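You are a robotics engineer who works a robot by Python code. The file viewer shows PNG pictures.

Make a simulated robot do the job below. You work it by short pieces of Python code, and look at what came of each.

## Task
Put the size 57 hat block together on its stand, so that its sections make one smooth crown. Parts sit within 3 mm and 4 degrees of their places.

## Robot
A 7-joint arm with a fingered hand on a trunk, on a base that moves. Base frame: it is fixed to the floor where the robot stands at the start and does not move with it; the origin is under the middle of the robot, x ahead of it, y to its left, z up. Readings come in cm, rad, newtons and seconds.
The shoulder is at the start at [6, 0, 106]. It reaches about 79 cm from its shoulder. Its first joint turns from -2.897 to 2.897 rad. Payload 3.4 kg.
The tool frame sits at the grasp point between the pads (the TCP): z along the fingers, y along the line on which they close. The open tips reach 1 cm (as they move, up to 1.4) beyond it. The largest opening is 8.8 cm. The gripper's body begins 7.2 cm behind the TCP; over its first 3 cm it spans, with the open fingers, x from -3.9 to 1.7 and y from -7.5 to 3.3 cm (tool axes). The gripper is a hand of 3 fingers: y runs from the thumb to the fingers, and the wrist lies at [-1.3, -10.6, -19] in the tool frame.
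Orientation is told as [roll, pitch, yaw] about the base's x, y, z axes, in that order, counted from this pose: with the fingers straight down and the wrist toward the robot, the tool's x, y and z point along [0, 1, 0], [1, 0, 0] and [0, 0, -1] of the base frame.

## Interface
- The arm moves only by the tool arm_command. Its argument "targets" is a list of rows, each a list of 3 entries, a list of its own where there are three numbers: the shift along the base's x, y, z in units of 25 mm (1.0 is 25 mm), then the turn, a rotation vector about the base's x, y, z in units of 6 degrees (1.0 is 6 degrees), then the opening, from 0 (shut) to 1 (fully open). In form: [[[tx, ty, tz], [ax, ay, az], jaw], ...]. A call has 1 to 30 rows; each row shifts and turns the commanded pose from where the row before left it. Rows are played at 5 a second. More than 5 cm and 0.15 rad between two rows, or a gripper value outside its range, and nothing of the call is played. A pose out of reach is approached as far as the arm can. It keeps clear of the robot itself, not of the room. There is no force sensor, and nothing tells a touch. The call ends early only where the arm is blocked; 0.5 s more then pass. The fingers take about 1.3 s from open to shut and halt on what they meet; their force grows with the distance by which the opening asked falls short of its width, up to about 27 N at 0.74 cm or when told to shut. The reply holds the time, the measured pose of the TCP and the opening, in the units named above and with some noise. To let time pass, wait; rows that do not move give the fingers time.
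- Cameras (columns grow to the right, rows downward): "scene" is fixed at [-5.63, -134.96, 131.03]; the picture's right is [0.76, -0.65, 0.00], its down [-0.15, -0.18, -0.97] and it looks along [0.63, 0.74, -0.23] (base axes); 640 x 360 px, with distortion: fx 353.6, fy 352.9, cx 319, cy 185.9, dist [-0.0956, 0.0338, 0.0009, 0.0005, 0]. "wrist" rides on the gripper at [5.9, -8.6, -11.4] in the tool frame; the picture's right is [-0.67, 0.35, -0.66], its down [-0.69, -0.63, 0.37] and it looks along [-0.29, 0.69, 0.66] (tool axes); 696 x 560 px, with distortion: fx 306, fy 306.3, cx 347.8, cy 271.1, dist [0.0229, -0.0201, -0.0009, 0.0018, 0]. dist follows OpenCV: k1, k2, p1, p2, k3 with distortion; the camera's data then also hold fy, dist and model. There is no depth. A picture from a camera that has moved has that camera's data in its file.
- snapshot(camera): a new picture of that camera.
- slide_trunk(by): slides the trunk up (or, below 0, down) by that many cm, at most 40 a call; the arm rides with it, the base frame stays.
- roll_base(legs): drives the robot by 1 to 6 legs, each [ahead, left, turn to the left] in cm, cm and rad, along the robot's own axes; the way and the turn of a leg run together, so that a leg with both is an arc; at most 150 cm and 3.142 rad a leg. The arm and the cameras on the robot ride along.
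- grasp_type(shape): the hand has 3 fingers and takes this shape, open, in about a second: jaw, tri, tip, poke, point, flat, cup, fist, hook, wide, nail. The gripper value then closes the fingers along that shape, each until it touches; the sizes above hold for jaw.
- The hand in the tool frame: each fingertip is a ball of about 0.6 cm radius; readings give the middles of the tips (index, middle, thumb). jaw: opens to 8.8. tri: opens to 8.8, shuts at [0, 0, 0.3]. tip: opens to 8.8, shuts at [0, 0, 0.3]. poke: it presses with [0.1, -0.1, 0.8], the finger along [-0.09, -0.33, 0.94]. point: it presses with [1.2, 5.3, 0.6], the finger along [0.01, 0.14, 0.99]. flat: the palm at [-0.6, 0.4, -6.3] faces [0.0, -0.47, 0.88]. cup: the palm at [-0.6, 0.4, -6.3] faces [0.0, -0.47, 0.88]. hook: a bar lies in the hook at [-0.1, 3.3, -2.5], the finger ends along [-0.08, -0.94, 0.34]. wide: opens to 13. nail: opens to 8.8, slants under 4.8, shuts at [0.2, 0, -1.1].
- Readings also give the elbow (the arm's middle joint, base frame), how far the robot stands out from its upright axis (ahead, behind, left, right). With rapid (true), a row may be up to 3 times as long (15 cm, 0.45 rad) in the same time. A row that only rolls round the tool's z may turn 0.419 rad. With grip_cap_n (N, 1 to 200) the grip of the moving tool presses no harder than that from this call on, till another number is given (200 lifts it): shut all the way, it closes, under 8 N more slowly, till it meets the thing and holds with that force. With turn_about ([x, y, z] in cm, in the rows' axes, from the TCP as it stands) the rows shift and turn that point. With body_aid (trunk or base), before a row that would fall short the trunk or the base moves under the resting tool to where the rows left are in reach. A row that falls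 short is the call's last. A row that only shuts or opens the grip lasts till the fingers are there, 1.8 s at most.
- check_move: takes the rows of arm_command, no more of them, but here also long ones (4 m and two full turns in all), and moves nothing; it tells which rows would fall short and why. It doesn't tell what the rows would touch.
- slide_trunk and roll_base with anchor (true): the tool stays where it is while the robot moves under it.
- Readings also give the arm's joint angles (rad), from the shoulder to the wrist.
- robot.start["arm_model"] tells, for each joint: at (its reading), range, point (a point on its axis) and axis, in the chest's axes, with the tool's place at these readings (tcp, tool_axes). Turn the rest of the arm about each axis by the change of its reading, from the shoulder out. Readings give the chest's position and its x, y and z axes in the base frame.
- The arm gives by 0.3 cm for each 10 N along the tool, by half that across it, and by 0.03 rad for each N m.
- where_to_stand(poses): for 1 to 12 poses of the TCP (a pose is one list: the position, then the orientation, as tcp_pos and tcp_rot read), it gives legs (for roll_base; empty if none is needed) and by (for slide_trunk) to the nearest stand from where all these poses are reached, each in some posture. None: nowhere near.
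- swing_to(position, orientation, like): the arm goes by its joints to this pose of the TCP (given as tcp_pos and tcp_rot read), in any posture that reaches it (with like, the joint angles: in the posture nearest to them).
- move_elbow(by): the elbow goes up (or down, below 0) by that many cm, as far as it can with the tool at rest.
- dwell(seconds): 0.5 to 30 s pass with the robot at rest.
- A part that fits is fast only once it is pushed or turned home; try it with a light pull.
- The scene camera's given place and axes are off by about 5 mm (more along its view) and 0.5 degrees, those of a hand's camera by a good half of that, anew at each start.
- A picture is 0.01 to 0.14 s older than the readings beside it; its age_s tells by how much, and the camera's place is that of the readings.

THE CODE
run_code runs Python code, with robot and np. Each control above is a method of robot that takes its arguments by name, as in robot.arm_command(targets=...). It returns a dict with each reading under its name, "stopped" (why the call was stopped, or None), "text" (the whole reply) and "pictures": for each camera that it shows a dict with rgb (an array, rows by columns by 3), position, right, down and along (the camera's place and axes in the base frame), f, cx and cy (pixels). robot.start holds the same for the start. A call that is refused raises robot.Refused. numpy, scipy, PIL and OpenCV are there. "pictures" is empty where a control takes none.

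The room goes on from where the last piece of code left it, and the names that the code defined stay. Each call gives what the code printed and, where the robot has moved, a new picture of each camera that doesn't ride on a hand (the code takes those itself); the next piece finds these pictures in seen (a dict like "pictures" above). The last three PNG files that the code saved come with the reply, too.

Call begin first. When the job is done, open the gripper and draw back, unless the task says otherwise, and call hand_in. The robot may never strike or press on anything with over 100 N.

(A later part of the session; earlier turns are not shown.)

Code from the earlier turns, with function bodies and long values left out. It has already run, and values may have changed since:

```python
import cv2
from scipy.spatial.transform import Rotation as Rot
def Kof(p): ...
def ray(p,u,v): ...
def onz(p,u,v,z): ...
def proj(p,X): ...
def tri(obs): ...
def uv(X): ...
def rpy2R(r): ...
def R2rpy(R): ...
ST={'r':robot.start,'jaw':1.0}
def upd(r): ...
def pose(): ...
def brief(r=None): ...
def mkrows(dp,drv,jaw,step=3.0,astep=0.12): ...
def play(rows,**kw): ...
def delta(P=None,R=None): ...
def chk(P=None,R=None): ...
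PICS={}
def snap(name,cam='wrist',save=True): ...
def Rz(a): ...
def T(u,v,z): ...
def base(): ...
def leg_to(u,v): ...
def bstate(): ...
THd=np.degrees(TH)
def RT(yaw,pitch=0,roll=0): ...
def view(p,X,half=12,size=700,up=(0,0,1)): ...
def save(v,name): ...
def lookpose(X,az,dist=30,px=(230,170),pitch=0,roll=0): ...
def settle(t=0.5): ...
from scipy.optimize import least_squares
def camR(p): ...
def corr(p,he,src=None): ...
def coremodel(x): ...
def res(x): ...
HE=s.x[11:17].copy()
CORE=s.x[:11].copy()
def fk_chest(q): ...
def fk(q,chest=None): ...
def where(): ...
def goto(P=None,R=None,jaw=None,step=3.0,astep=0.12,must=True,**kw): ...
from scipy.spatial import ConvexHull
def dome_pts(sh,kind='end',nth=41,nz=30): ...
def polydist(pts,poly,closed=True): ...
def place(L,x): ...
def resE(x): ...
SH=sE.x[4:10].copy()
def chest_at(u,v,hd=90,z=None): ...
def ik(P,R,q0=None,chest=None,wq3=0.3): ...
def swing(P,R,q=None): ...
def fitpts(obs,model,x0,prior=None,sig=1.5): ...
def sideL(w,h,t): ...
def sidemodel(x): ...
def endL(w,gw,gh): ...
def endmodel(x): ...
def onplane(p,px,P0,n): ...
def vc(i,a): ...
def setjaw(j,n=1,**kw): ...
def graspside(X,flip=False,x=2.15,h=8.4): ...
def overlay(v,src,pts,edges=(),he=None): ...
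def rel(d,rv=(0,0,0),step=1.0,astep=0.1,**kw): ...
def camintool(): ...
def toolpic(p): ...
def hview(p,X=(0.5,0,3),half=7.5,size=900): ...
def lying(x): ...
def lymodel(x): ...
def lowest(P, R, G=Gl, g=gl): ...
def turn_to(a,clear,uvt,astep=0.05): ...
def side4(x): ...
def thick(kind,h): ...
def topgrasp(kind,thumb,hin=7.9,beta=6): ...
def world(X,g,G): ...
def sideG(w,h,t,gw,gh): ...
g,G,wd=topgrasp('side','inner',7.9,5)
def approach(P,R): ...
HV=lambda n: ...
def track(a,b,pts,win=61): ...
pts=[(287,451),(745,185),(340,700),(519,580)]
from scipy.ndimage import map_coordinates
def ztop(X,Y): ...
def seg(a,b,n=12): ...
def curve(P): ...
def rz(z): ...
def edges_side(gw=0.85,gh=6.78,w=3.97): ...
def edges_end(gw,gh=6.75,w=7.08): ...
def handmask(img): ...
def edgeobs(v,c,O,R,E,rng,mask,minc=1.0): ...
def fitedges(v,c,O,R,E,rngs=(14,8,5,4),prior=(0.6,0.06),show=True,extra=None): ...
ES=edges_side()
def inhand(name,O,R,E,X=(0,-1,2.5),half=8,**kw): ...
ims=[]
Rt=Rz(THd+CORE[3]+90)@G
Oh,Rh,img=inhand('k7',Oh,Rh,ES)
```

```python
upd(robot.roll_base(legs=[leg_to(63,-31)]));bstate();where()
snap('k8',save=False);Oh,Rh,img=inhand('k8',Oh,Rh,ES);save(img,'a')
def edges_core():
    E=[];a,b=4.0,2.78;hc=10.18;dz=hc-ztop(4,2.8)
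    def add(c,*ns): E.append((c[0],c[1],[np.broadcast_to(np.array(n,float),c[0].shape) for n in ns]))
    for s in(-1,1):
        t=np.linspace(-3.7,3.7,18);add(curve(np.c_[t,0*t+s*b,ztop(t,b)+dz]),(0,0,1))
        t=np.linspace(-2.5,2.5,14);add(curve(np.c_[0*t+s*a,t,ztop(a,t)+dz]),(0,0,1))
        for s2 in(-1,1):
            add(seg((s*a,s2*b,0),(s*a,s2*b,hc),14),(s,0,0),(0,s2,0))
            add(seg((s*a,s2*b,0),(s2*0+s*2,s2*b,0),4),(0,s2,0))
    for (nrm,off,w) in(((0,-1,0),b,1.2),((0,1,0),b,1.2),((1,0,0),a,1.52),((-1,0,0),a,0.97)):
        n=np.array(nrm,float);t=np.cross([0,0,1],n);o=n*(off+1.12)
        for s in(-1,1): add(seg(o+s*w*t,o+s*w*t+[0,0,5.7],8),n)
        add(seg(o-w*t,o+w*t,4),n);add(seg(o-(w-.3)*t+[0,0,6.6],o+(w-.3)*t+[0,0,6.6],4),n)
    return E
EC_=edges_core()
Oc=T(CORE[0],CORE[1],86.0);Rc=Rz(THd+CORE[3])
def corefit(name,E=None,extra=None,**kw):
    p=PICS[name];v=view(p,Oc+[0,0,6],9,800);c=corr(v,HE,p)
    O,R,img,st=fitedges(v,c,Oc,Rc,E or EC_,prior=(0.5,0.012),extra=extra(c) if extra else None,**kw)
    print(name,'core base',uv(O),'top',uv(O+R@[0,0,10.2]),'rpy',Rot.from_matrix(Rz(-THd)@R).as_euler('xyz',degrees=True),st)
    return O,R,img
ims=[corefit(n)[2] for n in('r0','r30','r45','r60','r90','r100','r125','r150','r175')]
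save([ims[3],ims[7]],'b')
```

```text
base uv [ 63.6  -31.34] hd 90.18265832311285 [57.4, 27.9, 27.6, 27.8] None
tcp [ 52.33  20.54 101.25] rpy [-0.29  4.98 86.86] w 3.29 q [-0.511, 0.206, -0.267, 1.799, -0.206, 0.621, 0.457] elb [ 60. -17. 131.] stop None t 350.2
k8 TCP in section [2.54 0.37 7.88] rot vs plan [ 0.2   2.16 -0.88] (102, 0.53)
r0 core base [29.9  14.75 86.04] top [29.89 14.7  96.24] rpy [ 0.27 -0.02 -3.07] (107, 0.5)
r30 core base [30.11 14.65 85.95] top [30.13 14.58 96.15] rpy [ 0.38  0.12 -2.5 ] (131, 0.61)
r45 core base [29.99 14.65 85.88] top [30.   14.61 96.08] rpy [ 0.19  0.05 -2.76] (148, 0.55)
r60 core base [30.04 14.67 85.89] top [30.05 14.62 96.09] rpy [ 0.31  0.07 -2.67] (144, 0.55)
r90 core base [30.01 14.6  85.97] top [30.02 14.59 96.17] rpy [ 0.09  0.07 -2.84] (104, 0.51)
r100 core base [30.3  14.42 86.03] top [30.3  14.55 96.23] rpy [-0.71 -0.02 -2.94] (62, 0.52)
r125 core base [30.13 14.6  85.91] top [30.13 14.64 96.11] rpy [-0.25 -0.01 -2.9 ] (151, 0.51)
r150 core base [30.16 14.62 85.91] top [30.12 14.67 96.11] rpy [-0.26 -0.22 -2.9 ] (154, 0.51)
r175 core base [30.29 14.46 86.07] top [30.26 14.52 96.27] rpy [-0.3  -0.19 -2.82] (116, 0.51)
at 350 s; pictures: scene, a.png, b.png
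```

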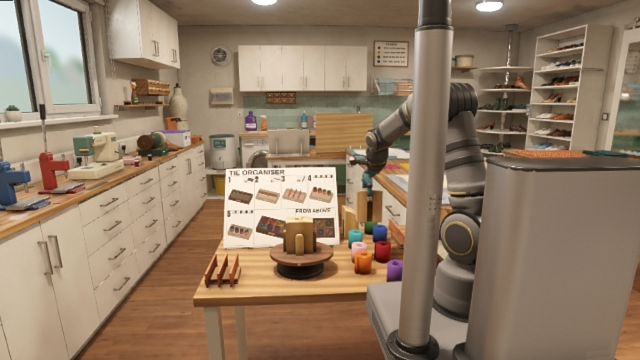

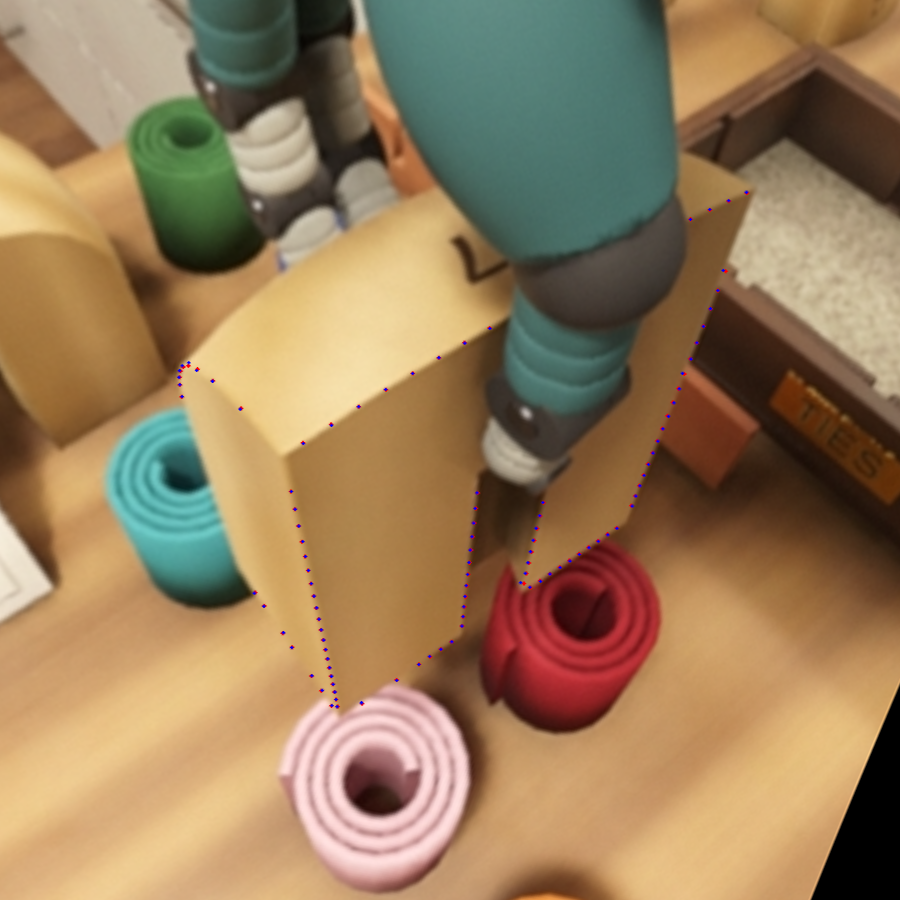

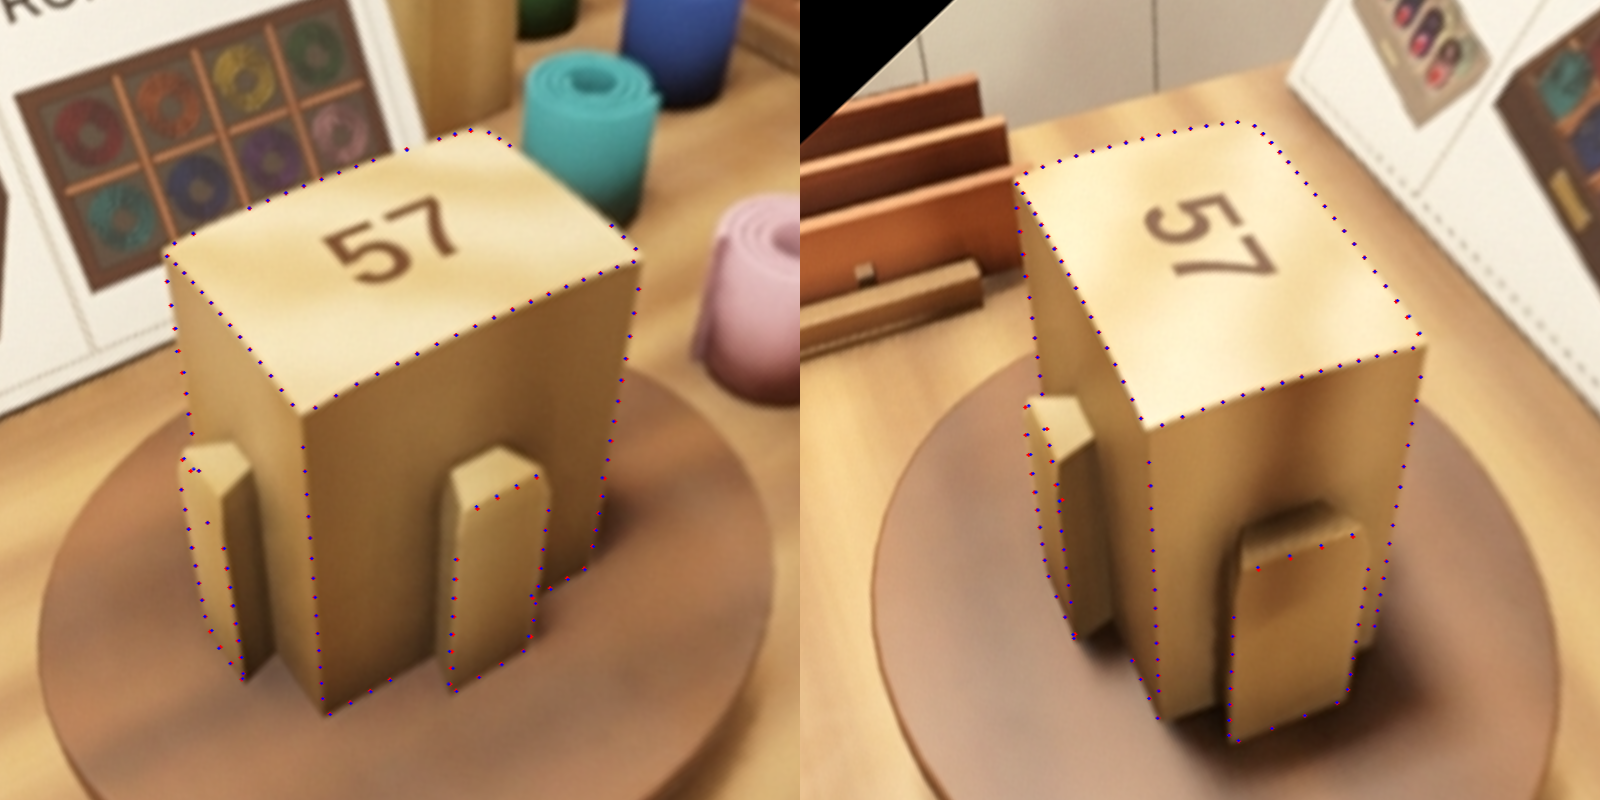

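```python
Oc=T(30.1,14.62,85.95);Rc=Rz(THd-2.85)
SLOT={'far':((0,2.78,0),90),'near':((0,-2.78,0),-90),'right':((4,0,0),0),'left':((-4,0,0),180)}
def slot(nm,O=None,R=None):
    O=Oc if O is None else O;R=Rc if R is None else R
    return O+R@np.array(SLOT[nm][0]),R@Rz(SLOT[nm][1])
def toolfor(nm,off):
    Os,Rs=slot(nm);R=Rs@Rh.T;return Os+Rs@np.array(off,float)-R@Oh,R
def piecemask(kind):
    def f(c):
        P,R=pose();X=P+(Oh+dome_pts(SH,kind)[0]@Rh.T)@R.T;q=proj(c,X);m=np.zeros(c['rgb'].shape[:2],'u1')
        cv2.fillConvexPoly(m,q[ConvexHull(q).vertices].astype('i4'),1);return cv2.dilate(m,np.ones((15,15),'u1'))>0
    return f
def measure(nm,kind,E,name='m',Ecore=None,maskcore=None,**kw):
    global Oh,Rh
    snap(name,save=False);P,R=pose()
    Oh,Rh,i1=inhand(name,Oh,Rh,E,extra=maskcore,**kw)
    O,Rr,i2=corefit(name,Ecore,extra=piecemask(kind),rngs=(18,10,5,4))
    Os,Rs=slot(nm,O,Rr);off=Rs.T@(P+R@Oh-Os);rv=np.degrees(Rot.from_matrix(Rs.T@R@Rh).as_rotvec())
    Os0,Rs0=slot(nm)
    print('  by picture: gap,side,lift',off,'rot',rv,'| by readings',Rs0.T@(P+R@Oh-Os0),np.degrees(Rot.from_matrix(Rs0.T@R@Rh).as_rotvec()))
    sv=view(snap('s','scene',False),Oc+[0,0,11],14,800)
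    save([cv2.resize(i1,(800,800)),i2],'a');save(sv,'b')
    return off,rv
rel((0,2,1.5));
P,R=toolfor('far',(2.0,0,8.6));print(uv(P),chk(P,R))
goto(P,R,step=1.5);settle(1);where()
off,rv=measure('far','side',ES)
```

```text
[ 30.09  21.95 102.43] every row is in reach
fingertips at the last pose, as now bent (base frame): [[61.5, -45.7, 101.8], [62.7, -46.5, 101.9], [58.9, -50.2, 102.1]]
tcp [ 30.31  21.98 102.22] rpy [-0.06  2.52 88.46] w 3.27 q [-0.829, 0.644, -0.206, 1.148, -0.33, 0.92, 0.871] elb [ 50. -12. 125.] stop None t 355.9
m TCP in section [2.5  0.36 7.94] rot vs plan [-0.    2.39 -0.6 ] (107, 0.46)
m core base [30.09 14.55 86.12] top [30.17 14.63 96.32] rpy [-0.47  0.43 -2.78] (78, 0.47)
  by picture: gap,side,lift [ 2.1  -0.19  8.19] rot [-0.47 -0.55  0.64] | by readings [ 2.09 -0.24  8.32] [-0.05 -0.09  0.71]
at 356 s; pictures: scene, a.png, b.png
```

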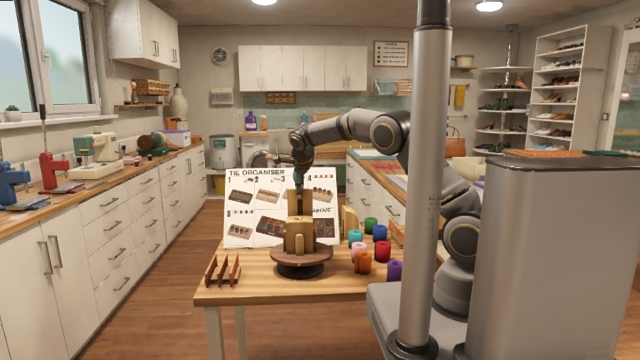

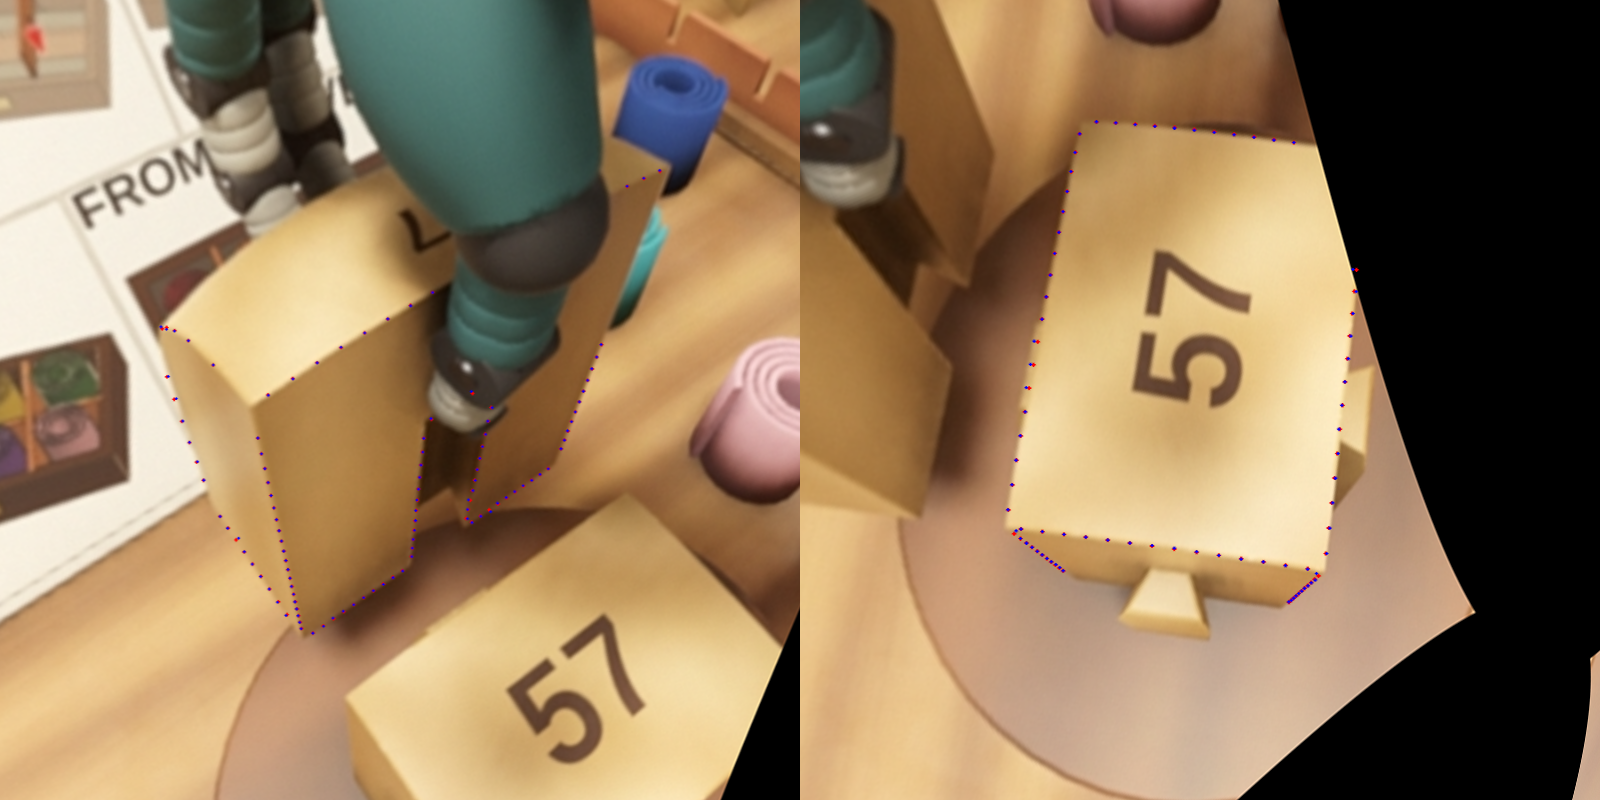

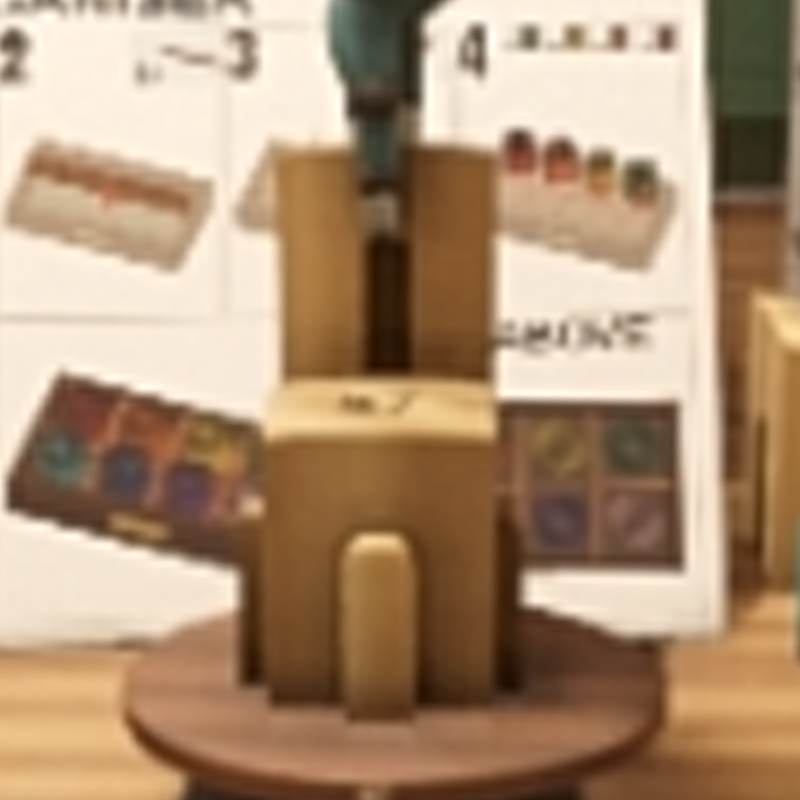

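```python
def nudge(nm,d,rv=(0,0,0),step=0.4):
    Os,Rs=slot(nm);P,R=pose();w=Rs@np.radians(np.array(rv,float));c=R@Oh
    dp=Rs@np.array(d,float)+c-Rot.from_rotvec(w).as_matrix()@c
    r=play(mkrows(dp,w,ST['jaw'],step,0.03));settle(0.6);where();return r
nudge('far',(-1.5,0.2,-0.8),(0.2,0.2,-0.6))
off,rv=measure('far','side',ES)
```

```text
tcp [ 29.9   20.47 101.52] rpy [-0.17  2.92 87.38] w 3.28 q [-0.869, 0.62, -0.216, 1.208, -0.349, 0.915, 0.927] elb [ 50. -13. 125.] stop None t 357.9
m TCP in section [2.53 0.42 7.69] rot vs plan [-1.05  0.63  0.07] (103, 1.03)
m core base [30.16 14.49 86.15] top [30.21 14.55 96.35] rpy [-0.32  0.26 -2.87] (76, 0.1)
  by picture: gap,side,lift [ 0.81 -0.    7.66] rot [-1.48 -1.77  0.3 ] | by readings [ 0.73 -0.11  7.83] [-1.22 -1.45  0.28]
at 358 s; pictures: scene, a.png, b.png
```

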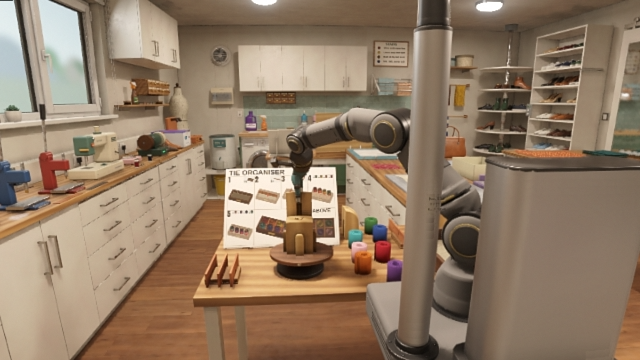

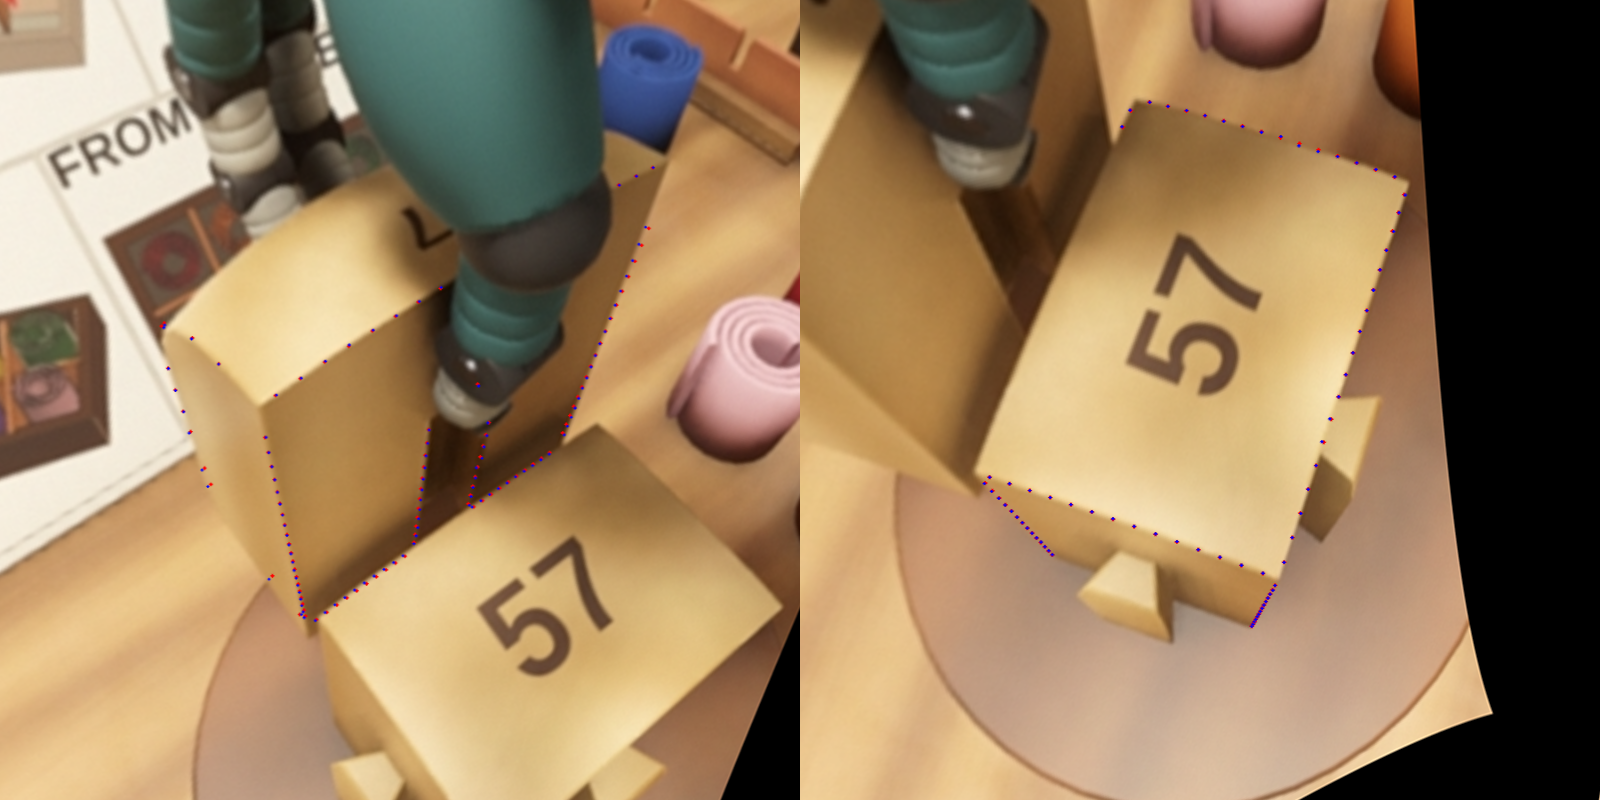

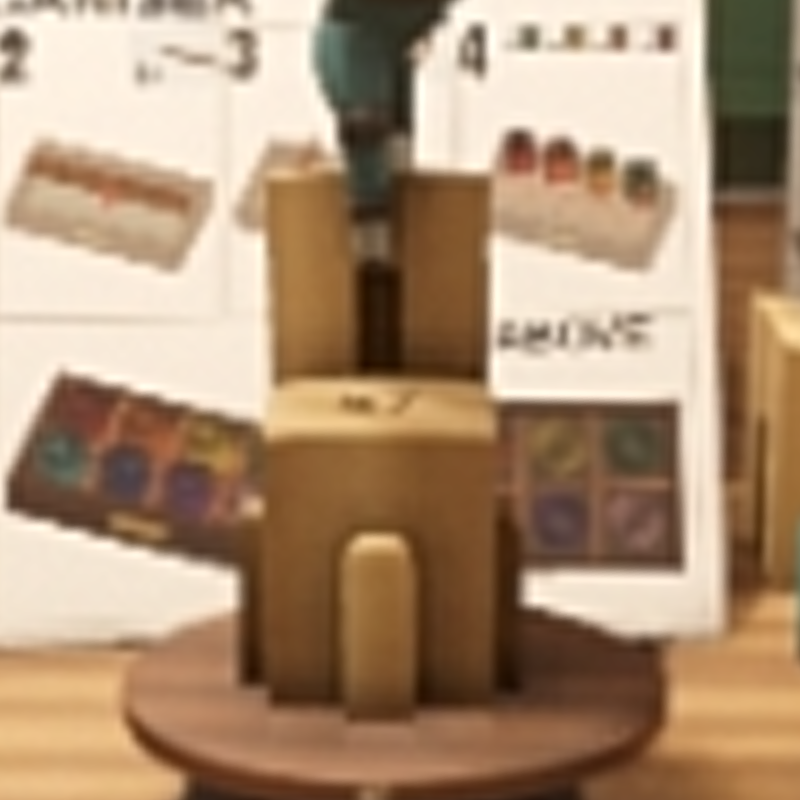

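```python
def hullmask(c,X,dil=21):
    q=proj(c,X);m=np.zeros(c['rgb'].shape[:2],'u1')
    cv2.fillConvexPoly(m,np.clip(q[ConvexHull(q).vertices],-5000,5000).astype('i4'),1);return cv2.dilate(m,np.ones((dil,dil),'u1'))>0
gx,gy=np.meshgrid(np.linspace(-4,4,5),np.linspace(-2.78,2.78,5))
COREPTS=np.vstack([np.c_[gx.ravel(),gy.ravel(),ztop(gx,gy).ravel()],np.c_[gx.ravel(),gy.ravel(),0*gx.ravel()]])
OCC=[COREPTS]   # occluders in the core frame
def inhand(name,O,R,E,X=(0,-1,2.5),half=8,occl=False,**kw):
    tp=toolpic(PICS[name]);v=view(tp,X,half,900,up=(0,0,-1));c=corr(v,HE,tp);extra=None
    if occl:
        P,Rt=pose();extra=np.zeros((900,900),bool)
        for pts in OCC: extra|=hullmask(c,(Oc+pts@Rc.T-P)@Rt,29)
    O,R,img,st=fitedges(v,c,O,R,E,extra=extra,**kw)
    print(name,'TCP in section',R.T@(-O),'rot vs plan',np.degrees(Rot.from_matrix(G@R).as_rotvec()),st)
    return O,R,img
def measure(nm,kind,E,name='m',Ecore=None,occl=True,**kw):
    global Oh,Rh
    snap(name,save=False);P,R=pose()
    Oh,Rh,i1=inhand(name,Oh,Rh,E,occl=occl,**kw)
    O,Rr,i2=corefit(name,Ecore,extra=piecemask(kind),rngs=(18,10,5,4))
    Os,Rs=slot(nm,O,Rr);off=Rs.T@(P+R@Oh-Os);rv=np.degrees(Rot.from_matrix(Rs.T@R@Rh).as_rotvec())
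    Os0,Rs0=slot(nm)
    print('  by picture: gap,side,lift',off,'rot',rv,'| by readings',Rs0.T@(P+R@Oh-Os0),np.degrees(Rot.from_matrix(Rs0.T@R@Rh).as_rotvec()))
    sv=view(snap('s','scene',False),Oc+[0,0,11],14,800)
    save([cv2.resize(i1,(600,600),interpolation=cv2.INTER_AREA),cv2.resize(i2,(600,600),interpolation=cv2.INTER_AREA),cv2.resize(sv['rgb'],(600,600))],'a')
    return off,rv
off,rv=measure('far','side',ES);off,rv=measure('far','side',ES)
```

```text
m TCP in section [2.51 0.39 7.91] rot vs plan [-0.03  2.44  0.68] (75, 0.09)
m core base [30.16 14.5  86.15] top [30.21 14.55 96.35] rpy [-0.29  0.25 -2.88] (72, 0.04)
  by picture: gap,side,lift [0.58 0.13 7.49] rot [-0.46  0.08  0.94] | by readings [0.5  0.03 7.67] [-0.21  0.36  0.91]
m TCP in section [2.51 0.39 7.92] rot vs plan [-0.04  2.45  0.64] (79, 0.11)
m core base [30.16 14.5  86.15] top [30.21 14.55 96.35] rpy [-0.3   0.27 -2.88] (73, 0.06)
  by picture: gap,side,lift [0.58 0.13 7.48] rot [-0.5   0.08  0.9 ] | by readings [0.5  0.03 7.66] [-0.23  0.37  0.87]
at 358 s; pictures: a.png
```

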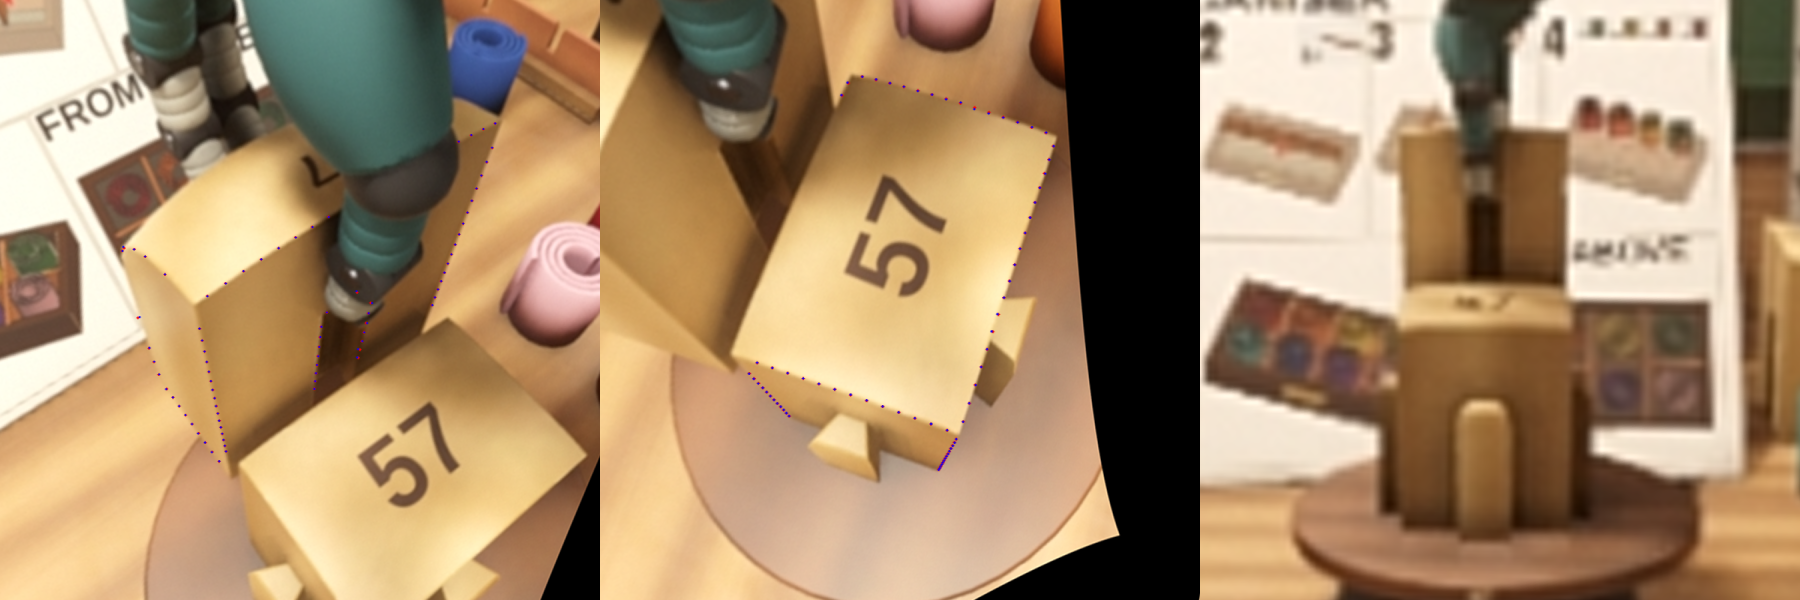

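```python
nudge('far',(-0.42,-0.06,-0.3),(0.2,-0.1,-0.7))
off,rv=measure('far','side',ES)
if abs(off[1])<0.2 and -0.1<off[0]<0.3:
    nudge('far',(0,0,-1.2),step=0.25)
    off,rv=measure('far','side',ES)
```

```text
tcp [ 29.94  20.19 101.15] rpy [ 0.23  3.04 86.97] w 3.28 q [-0.88, 0.609, -0.222, 1.237, -0.354, 0.899, 0.949] elb [ 51. -13. 125.] stop None t 359.4
m TCP in section [2.52 0.38 7.91] rot vs plan [-0.07  2.45  0.42] (68, 0.4)
m core base [30.28 14.62 86.02] top [30.34 14.68 96.22] rpy [-0.36  0.31 -2.94] (68, 0.05)
  by picture: gap,side,lift [0.14 0.29 7.26] rot [-0.16  0.13  0.32] | by readings [0.2  0.07 7.31] [0.15 0.49 0.23]
at 359 s; pictures: scene, a.png
```

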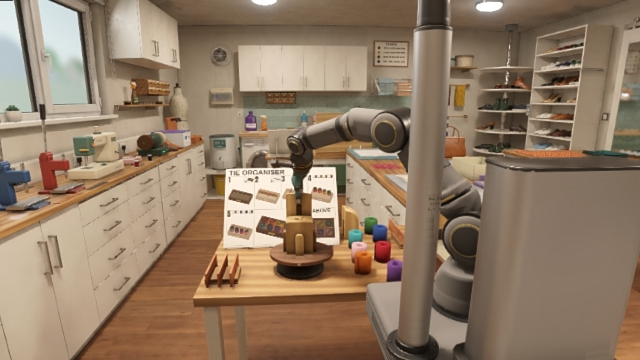

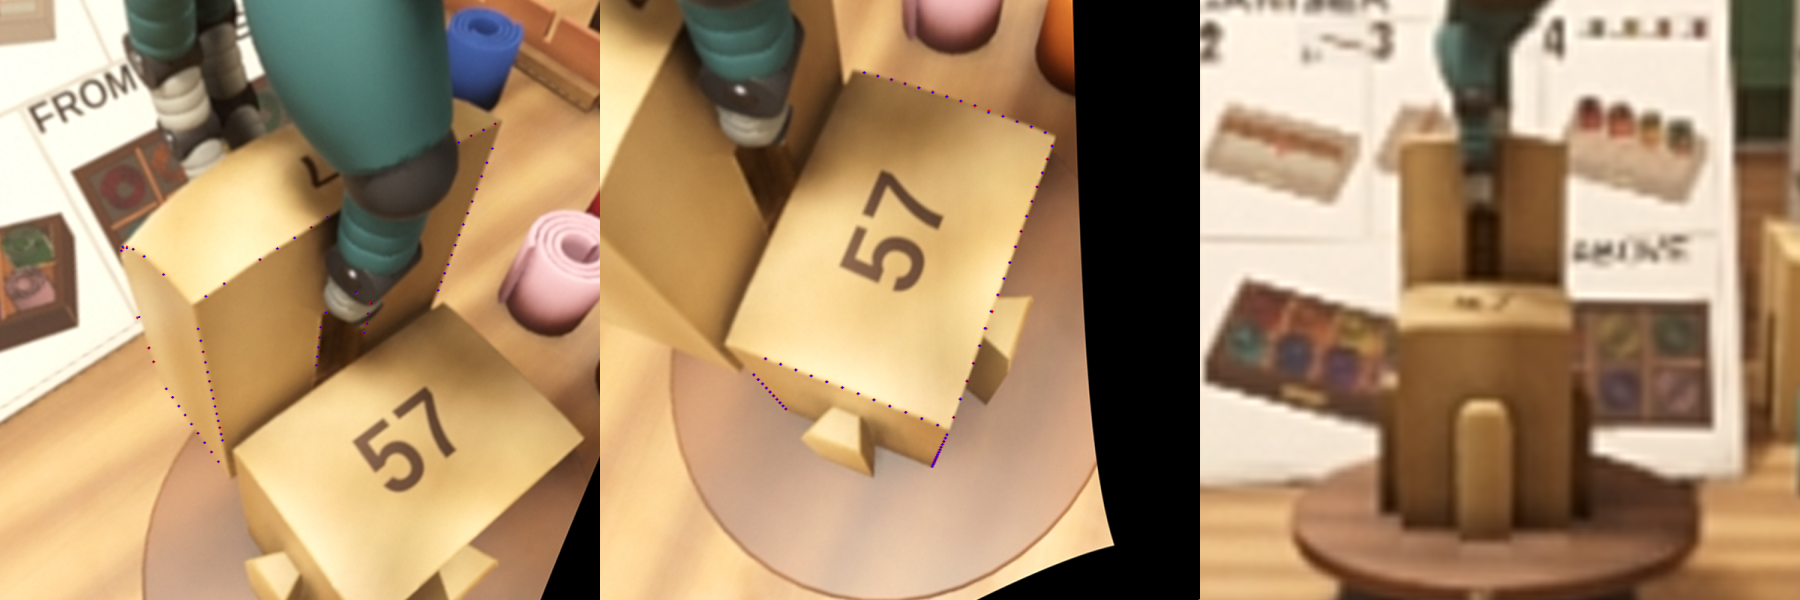

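```python
nudge('far',(-0.02,-0.22,0),(0,-0.1,-0.2))
off,rv=measure('far','side',ES)
if abs(off[1])<0.17 and -0.1<off[0]<0.3:
    nudge('far',(0,-off[1]*0.6,-1.3),step=0.25)
    off,rv=measure('far','side',ES)
```

```text
tcp [ 30.31  20.14 101.2 ] rpy [ 0.17  3.04 86.4 ] w 3.28 q [-0.881, 0.599, -0.227, 1.253, -0.358, 0.897, 0.958] elb [ 51. -14. 126.] stop None t 361.0
m TCP in section [2.51 0.37 7.93] rot vs plan [-0.05  2.6   0.26] (65, 0.42)
m core base [30.09 14.49 86.03] top [30.15 14.55 96.23] rpy [-0.34  0.35 -2.95] (62, 0.05)
  by picture: gap,side,lift [ 0.23 -0.23  7.28] rot [-0.23  0.29 -0.4 ] | by readings [ 0.14 -0.27  7.35] [ 0.12  0.63 -0.5 ]
at 361 s; pictures: scene, a.png
```

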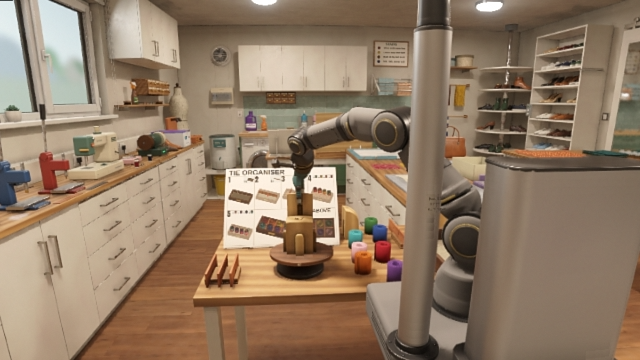

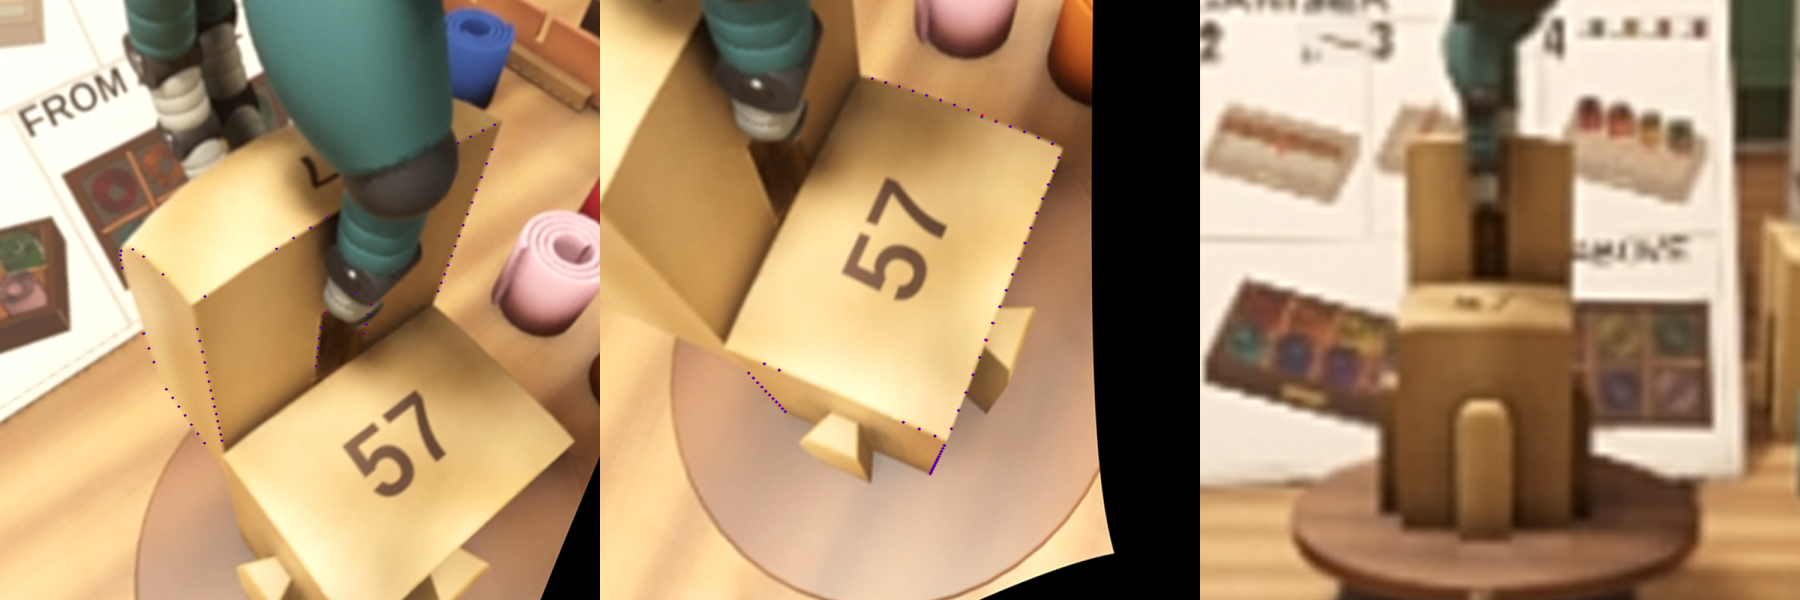

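```python
def servo(nm,kind,E,off,rv,gap=0.08,n=6,**kw):
    for i in range(n):
        if abs(off[1])<0.11 and abs(off[0]-gap)<0.12 and abs(rv[2])<0.8: return off,rv,True
        nudge(nm,((gap-off[0])*0.7,-off[1]*0.6,0),-np.array(rv)*0.5)
        off,rv=measure(nm,kind,E,**kw)
    return off,rv,False
off,rv,ok=servo('far','side',ES,off,rv);print(ok)
if ok:
    nudge('far',(0,0,-1.4),step=0.25)
    off,rv=measure('far','side',ES)
```

```text
tcp [ 30.17  20.18 101.3 ] rpy [ 0.17  2.46 86.97] w 3.29 q [-0.89, 0.59, -0.23, 1.269, -0.368, 0.883, 0.96] elb [ 51. -14. 126.] stop None t 362.2
m TCP in section [2.52 0.32 7.92] rot vs plan [ 0.18  2.25 -1.05] (73, 0.26)
m core base [30.11 14.55 86.09] top [30.18 14.62 96.29] rpy [-0.4   0.36 -2.77] (69, 0.43)
  by picture: gap,side,lift [0.31 0.05 7.3 ] rot [ 0.02 -0.69 -1.3 ] | by readings [ 0.3  -0.01  7.42] [ 0.37 -0.29 -1.23]
tcp [ 30.11  19.93 101.31] rpy [ 0.11  2.75 87.6 ] w 3.28 q [-0.883, 0.588, -0.223, 1.269, -0.361, 0.883, 0.946] elb [ 50. -14. 126.] stop None t 363.3
m TCP in section [2.5  0.4  7.94] rot vs plan [ 0.75  2.28 -0.22] (65, 0.37)
m core base [30.13 14.5  86.02] top [30.2  14.57 96.22] rpy [-0.38  0.38 -2.78] (64, 0.45)
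  by picture: gap,side,lift [0.08 0.05 7.37] rot [ 0.49 -0.35  0.18] | by readings [ 0.02 -0.03  7.41] [0.87 0.03 0.24]
True
tcp [ 30.26  19.89 100.41] rpy [ 0.23  2.41 87.55] w 3.29 q [-0.888, 0.593, -0.229, 1.29, -0.372, 0.855, 0.962] elb [ 51. -14. 126.] stop None t 365.3
m TCP in section [2.51 0.43 7.87] rot vs plan [ 0.19  2.77 -0.12] (54, 0.25)
m core base [30.13 14.5  86.09] top [30.21 14.59 96.29] rpy [-0.51  0.42 -2.88] (55, 0.41)
  by picture: gap,side,lift [ 0.02 -0.19  6.48] rot [ 0.01 -0.33  0.3 ] | by readings [-0.04 -0.28  6.59] [0.42 0.18 0.28]
at 365 s; pictures: scene, a.png
```

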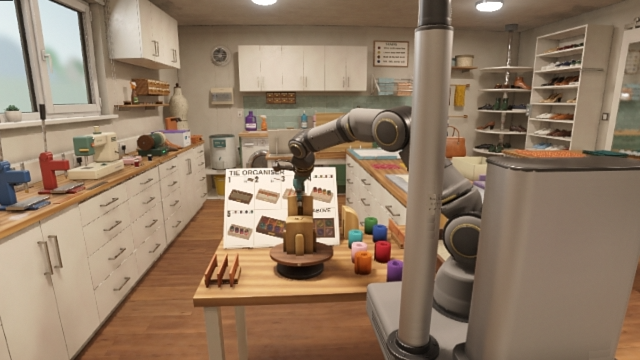

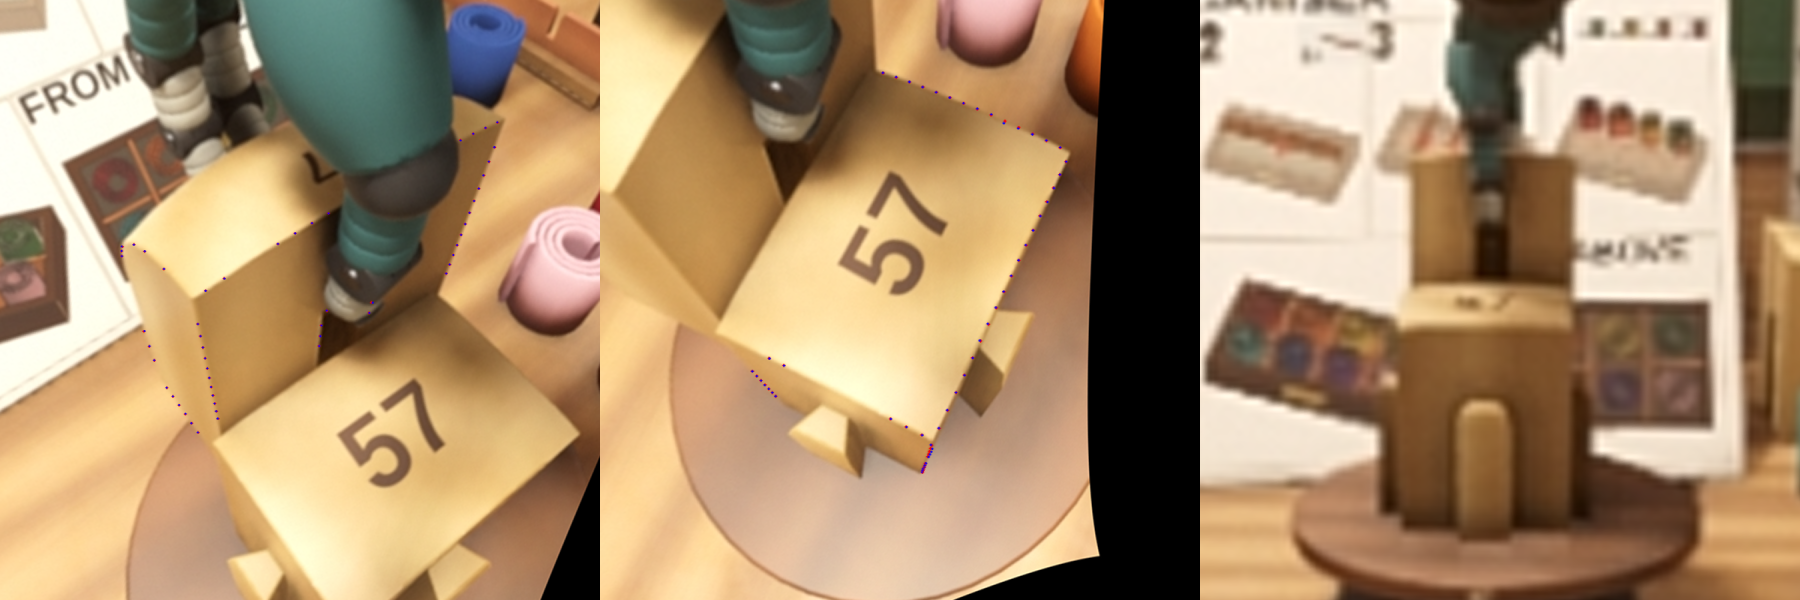

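```python
nudge('far',(0,0,0.35))
nudge('far',(0,0.25,0),step=0.1)
off,rv=measure('far','side',ES)
```

```text
tcp [ 30.28  19.87 100.46] rpy [ 0.11  2.58 87.49] w 3.29 q [-0.888, 0.59, -0.229, 1.292, -0.37, 0.859, 0.96] elb [ 51. -14. 126.] stop None t 366.3
tcp [ 30.16  19.93 100.47] rpy [ 0.11  2.58 87.49] w 3.29 q [-0.89, 0.599, -0.229, 1.278, -0.37, 0.866, 0.962] elb [ 51. -14. 126.] stop None t 368.1
m TCP in section [2.5  0.43 7.9 ] rot vs plan [-1.2   2.49 -0.08] (56, 0.45)
m core base [30.01 14.48 86.02] top [30.08 14.55 96.22] rpy [-0.38  0.38 -2.7 ] (62, 0.45)
  by picture: gap,side,lift [ 0.12 -0.43  6.59] rot [-1.47 -0.31  0.07] | by readings [ 0.03 -0.39  6.63] [-1.09  0.06  0.23]
at 368 s; pictures: scene, a.png
```

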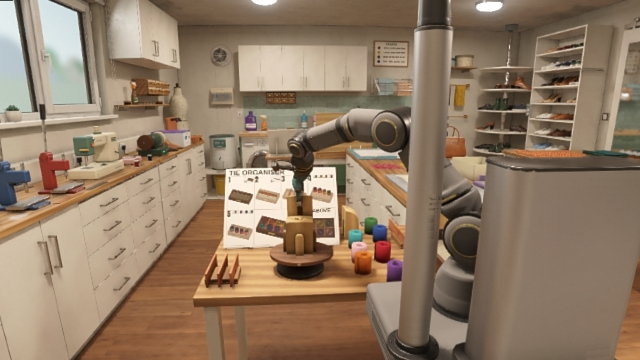

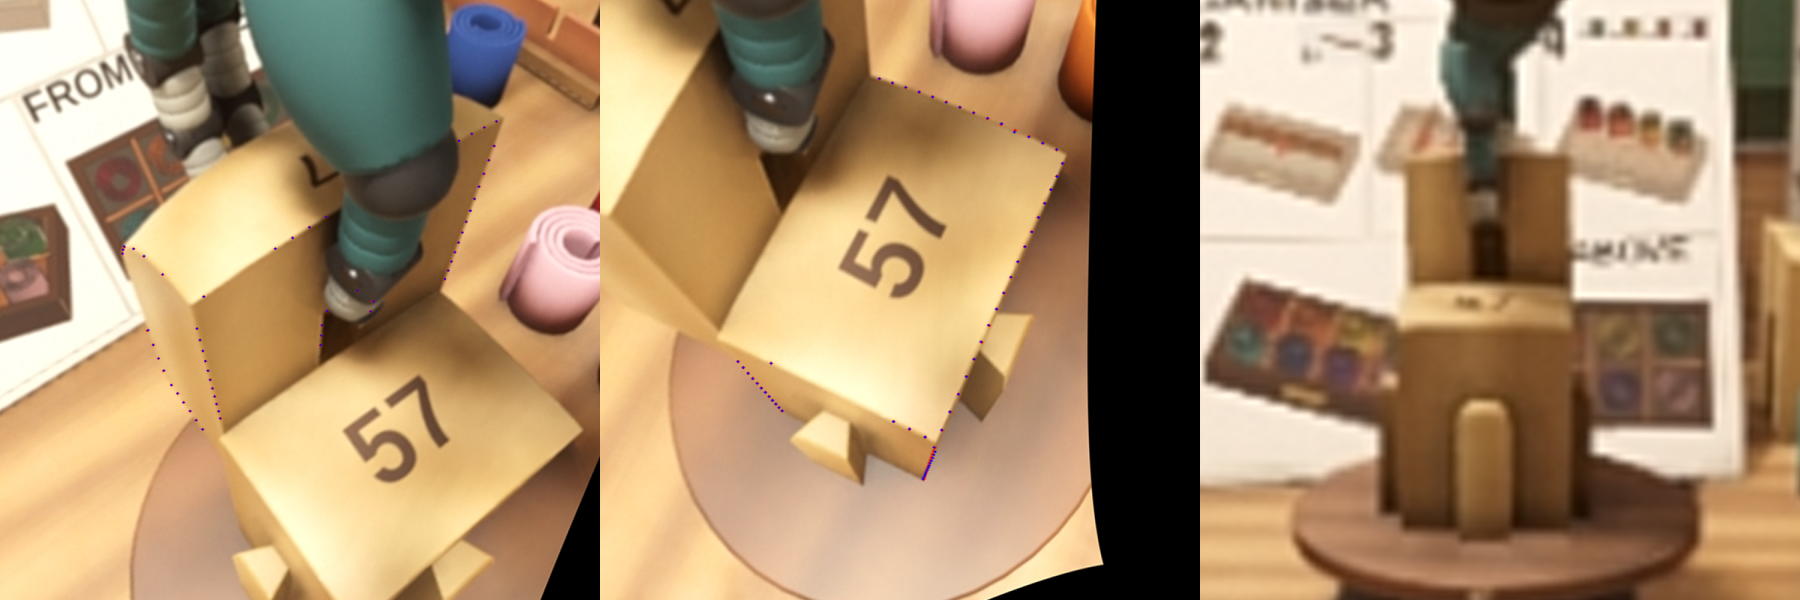

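```python
nudge('far',(0,0,0.45))
off,rv=measure('far','side',ES)
off,rv,ok=servo('far','side',ES,off,rv,gap=0.1);print(ok)
if ok:
    nudge('far',(0,0,-(off[2]-6.15)),step=0.15)
    off,rv=measure('far','side',ES)
```

```text
tcp [ 30.03  20.02 100.56] rpy [ 0.    2.75 87.38] w 3.29 q [-0.89, 0.599, -0.227, 1.276, -0.37, 0.871, 0.96] elb [ 50. -13. 126.] stop None t 369.3
m TCP in section [2.49 0.42 7.97] rot vs plan [-1.68  2.32 -0.14] (62, 0.39)
m core base [30.15 14.55 86.03] top [30.23 14.63 96.23] rpy [-0.48  0.39 -2.84] (67, 0.41)
  by picture: gap,side,lift [ 0.13 -0.22  6.61] rot [-2.07 -0.42  0.03] | by readings [ 0.12 -0.32  6.66] [-1.68  0.06  0.05]
tcp [ 30.01  20.03 100.55] rpy [ 1.03  3.09 87.49] w 3.29 q [-0.88, 0.59, -0.22, 1.286, -0.354, 0.857, 0.956] elb [ 51. -14. 126.] stop None t 370.7
m TCP in section [2.48 0.43 8.  ] rot vs plan [-3.12  2.15 -0.14] (51, 0.46)
m core base [30.14 14.59 85.96] top [30.21 14.65 96.16] rpy [-0.39  0.38 -2.86] (67, 0.46)
  by picture: gap,side,lift [ 0.09 -0.28  6.64] rot [-2.47 -0.14  0.1 ] | by readings [ 0.11 -0.36  6.63] [-2.08  0.25  0.09]
tcp [ 30.01  19.85 100.57] rpy [ 2.52  3.15 87.55] w 3.29 q [-0.871, 0.574, -0.216, 1.311, -0.344, 0.831, 0.956] elb [ 51. -13. 126.] stop None t 371.9
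m TCP in section [2.48 0.42 8.01] rot vs plan [-2.99  2.03 -0.11] (51, 0.46)
m core base [30.18 14.44 85.97] top [30.17 14.57 96.17] rpy [-0.69 -0.11 -2.96] (48, 0.13)
  by picture: gap,side,lift [ 0.03 -0.06  6.64] rot [-0.36 -0.5   0.21] | by readings [-0.06 -0.14  6.62] [-0.47  0.19  0.11]
True
tcp [ 30.02  19.99 100.09] rpy [ 2.69  3.21 87.49] w 3.26 q [-0.871, 0.585, -0.215, 1.309, -0.342, 0.822, 0.96] elb [ 51. -14. 126.] stop None t 373.5
m TCP in section [2.47 0.43 8.06] rot vs plan [-2.3   2.54 -0.14] (54, 0.43)
m core base [30.09 14.56 86.1 ] top [30.15 14.62 96.3 ] rpy [-0.36  0.32 -2.88] (57, 0.09)
  by picture: gap,side,lift [0.02 0.01 5.98] rot [0.06 0.4  0.06] | by readings [-0.   -0.03  6.11] [0.39 0.76 0.03]
at 374 s; pictures: scene, a.png
```

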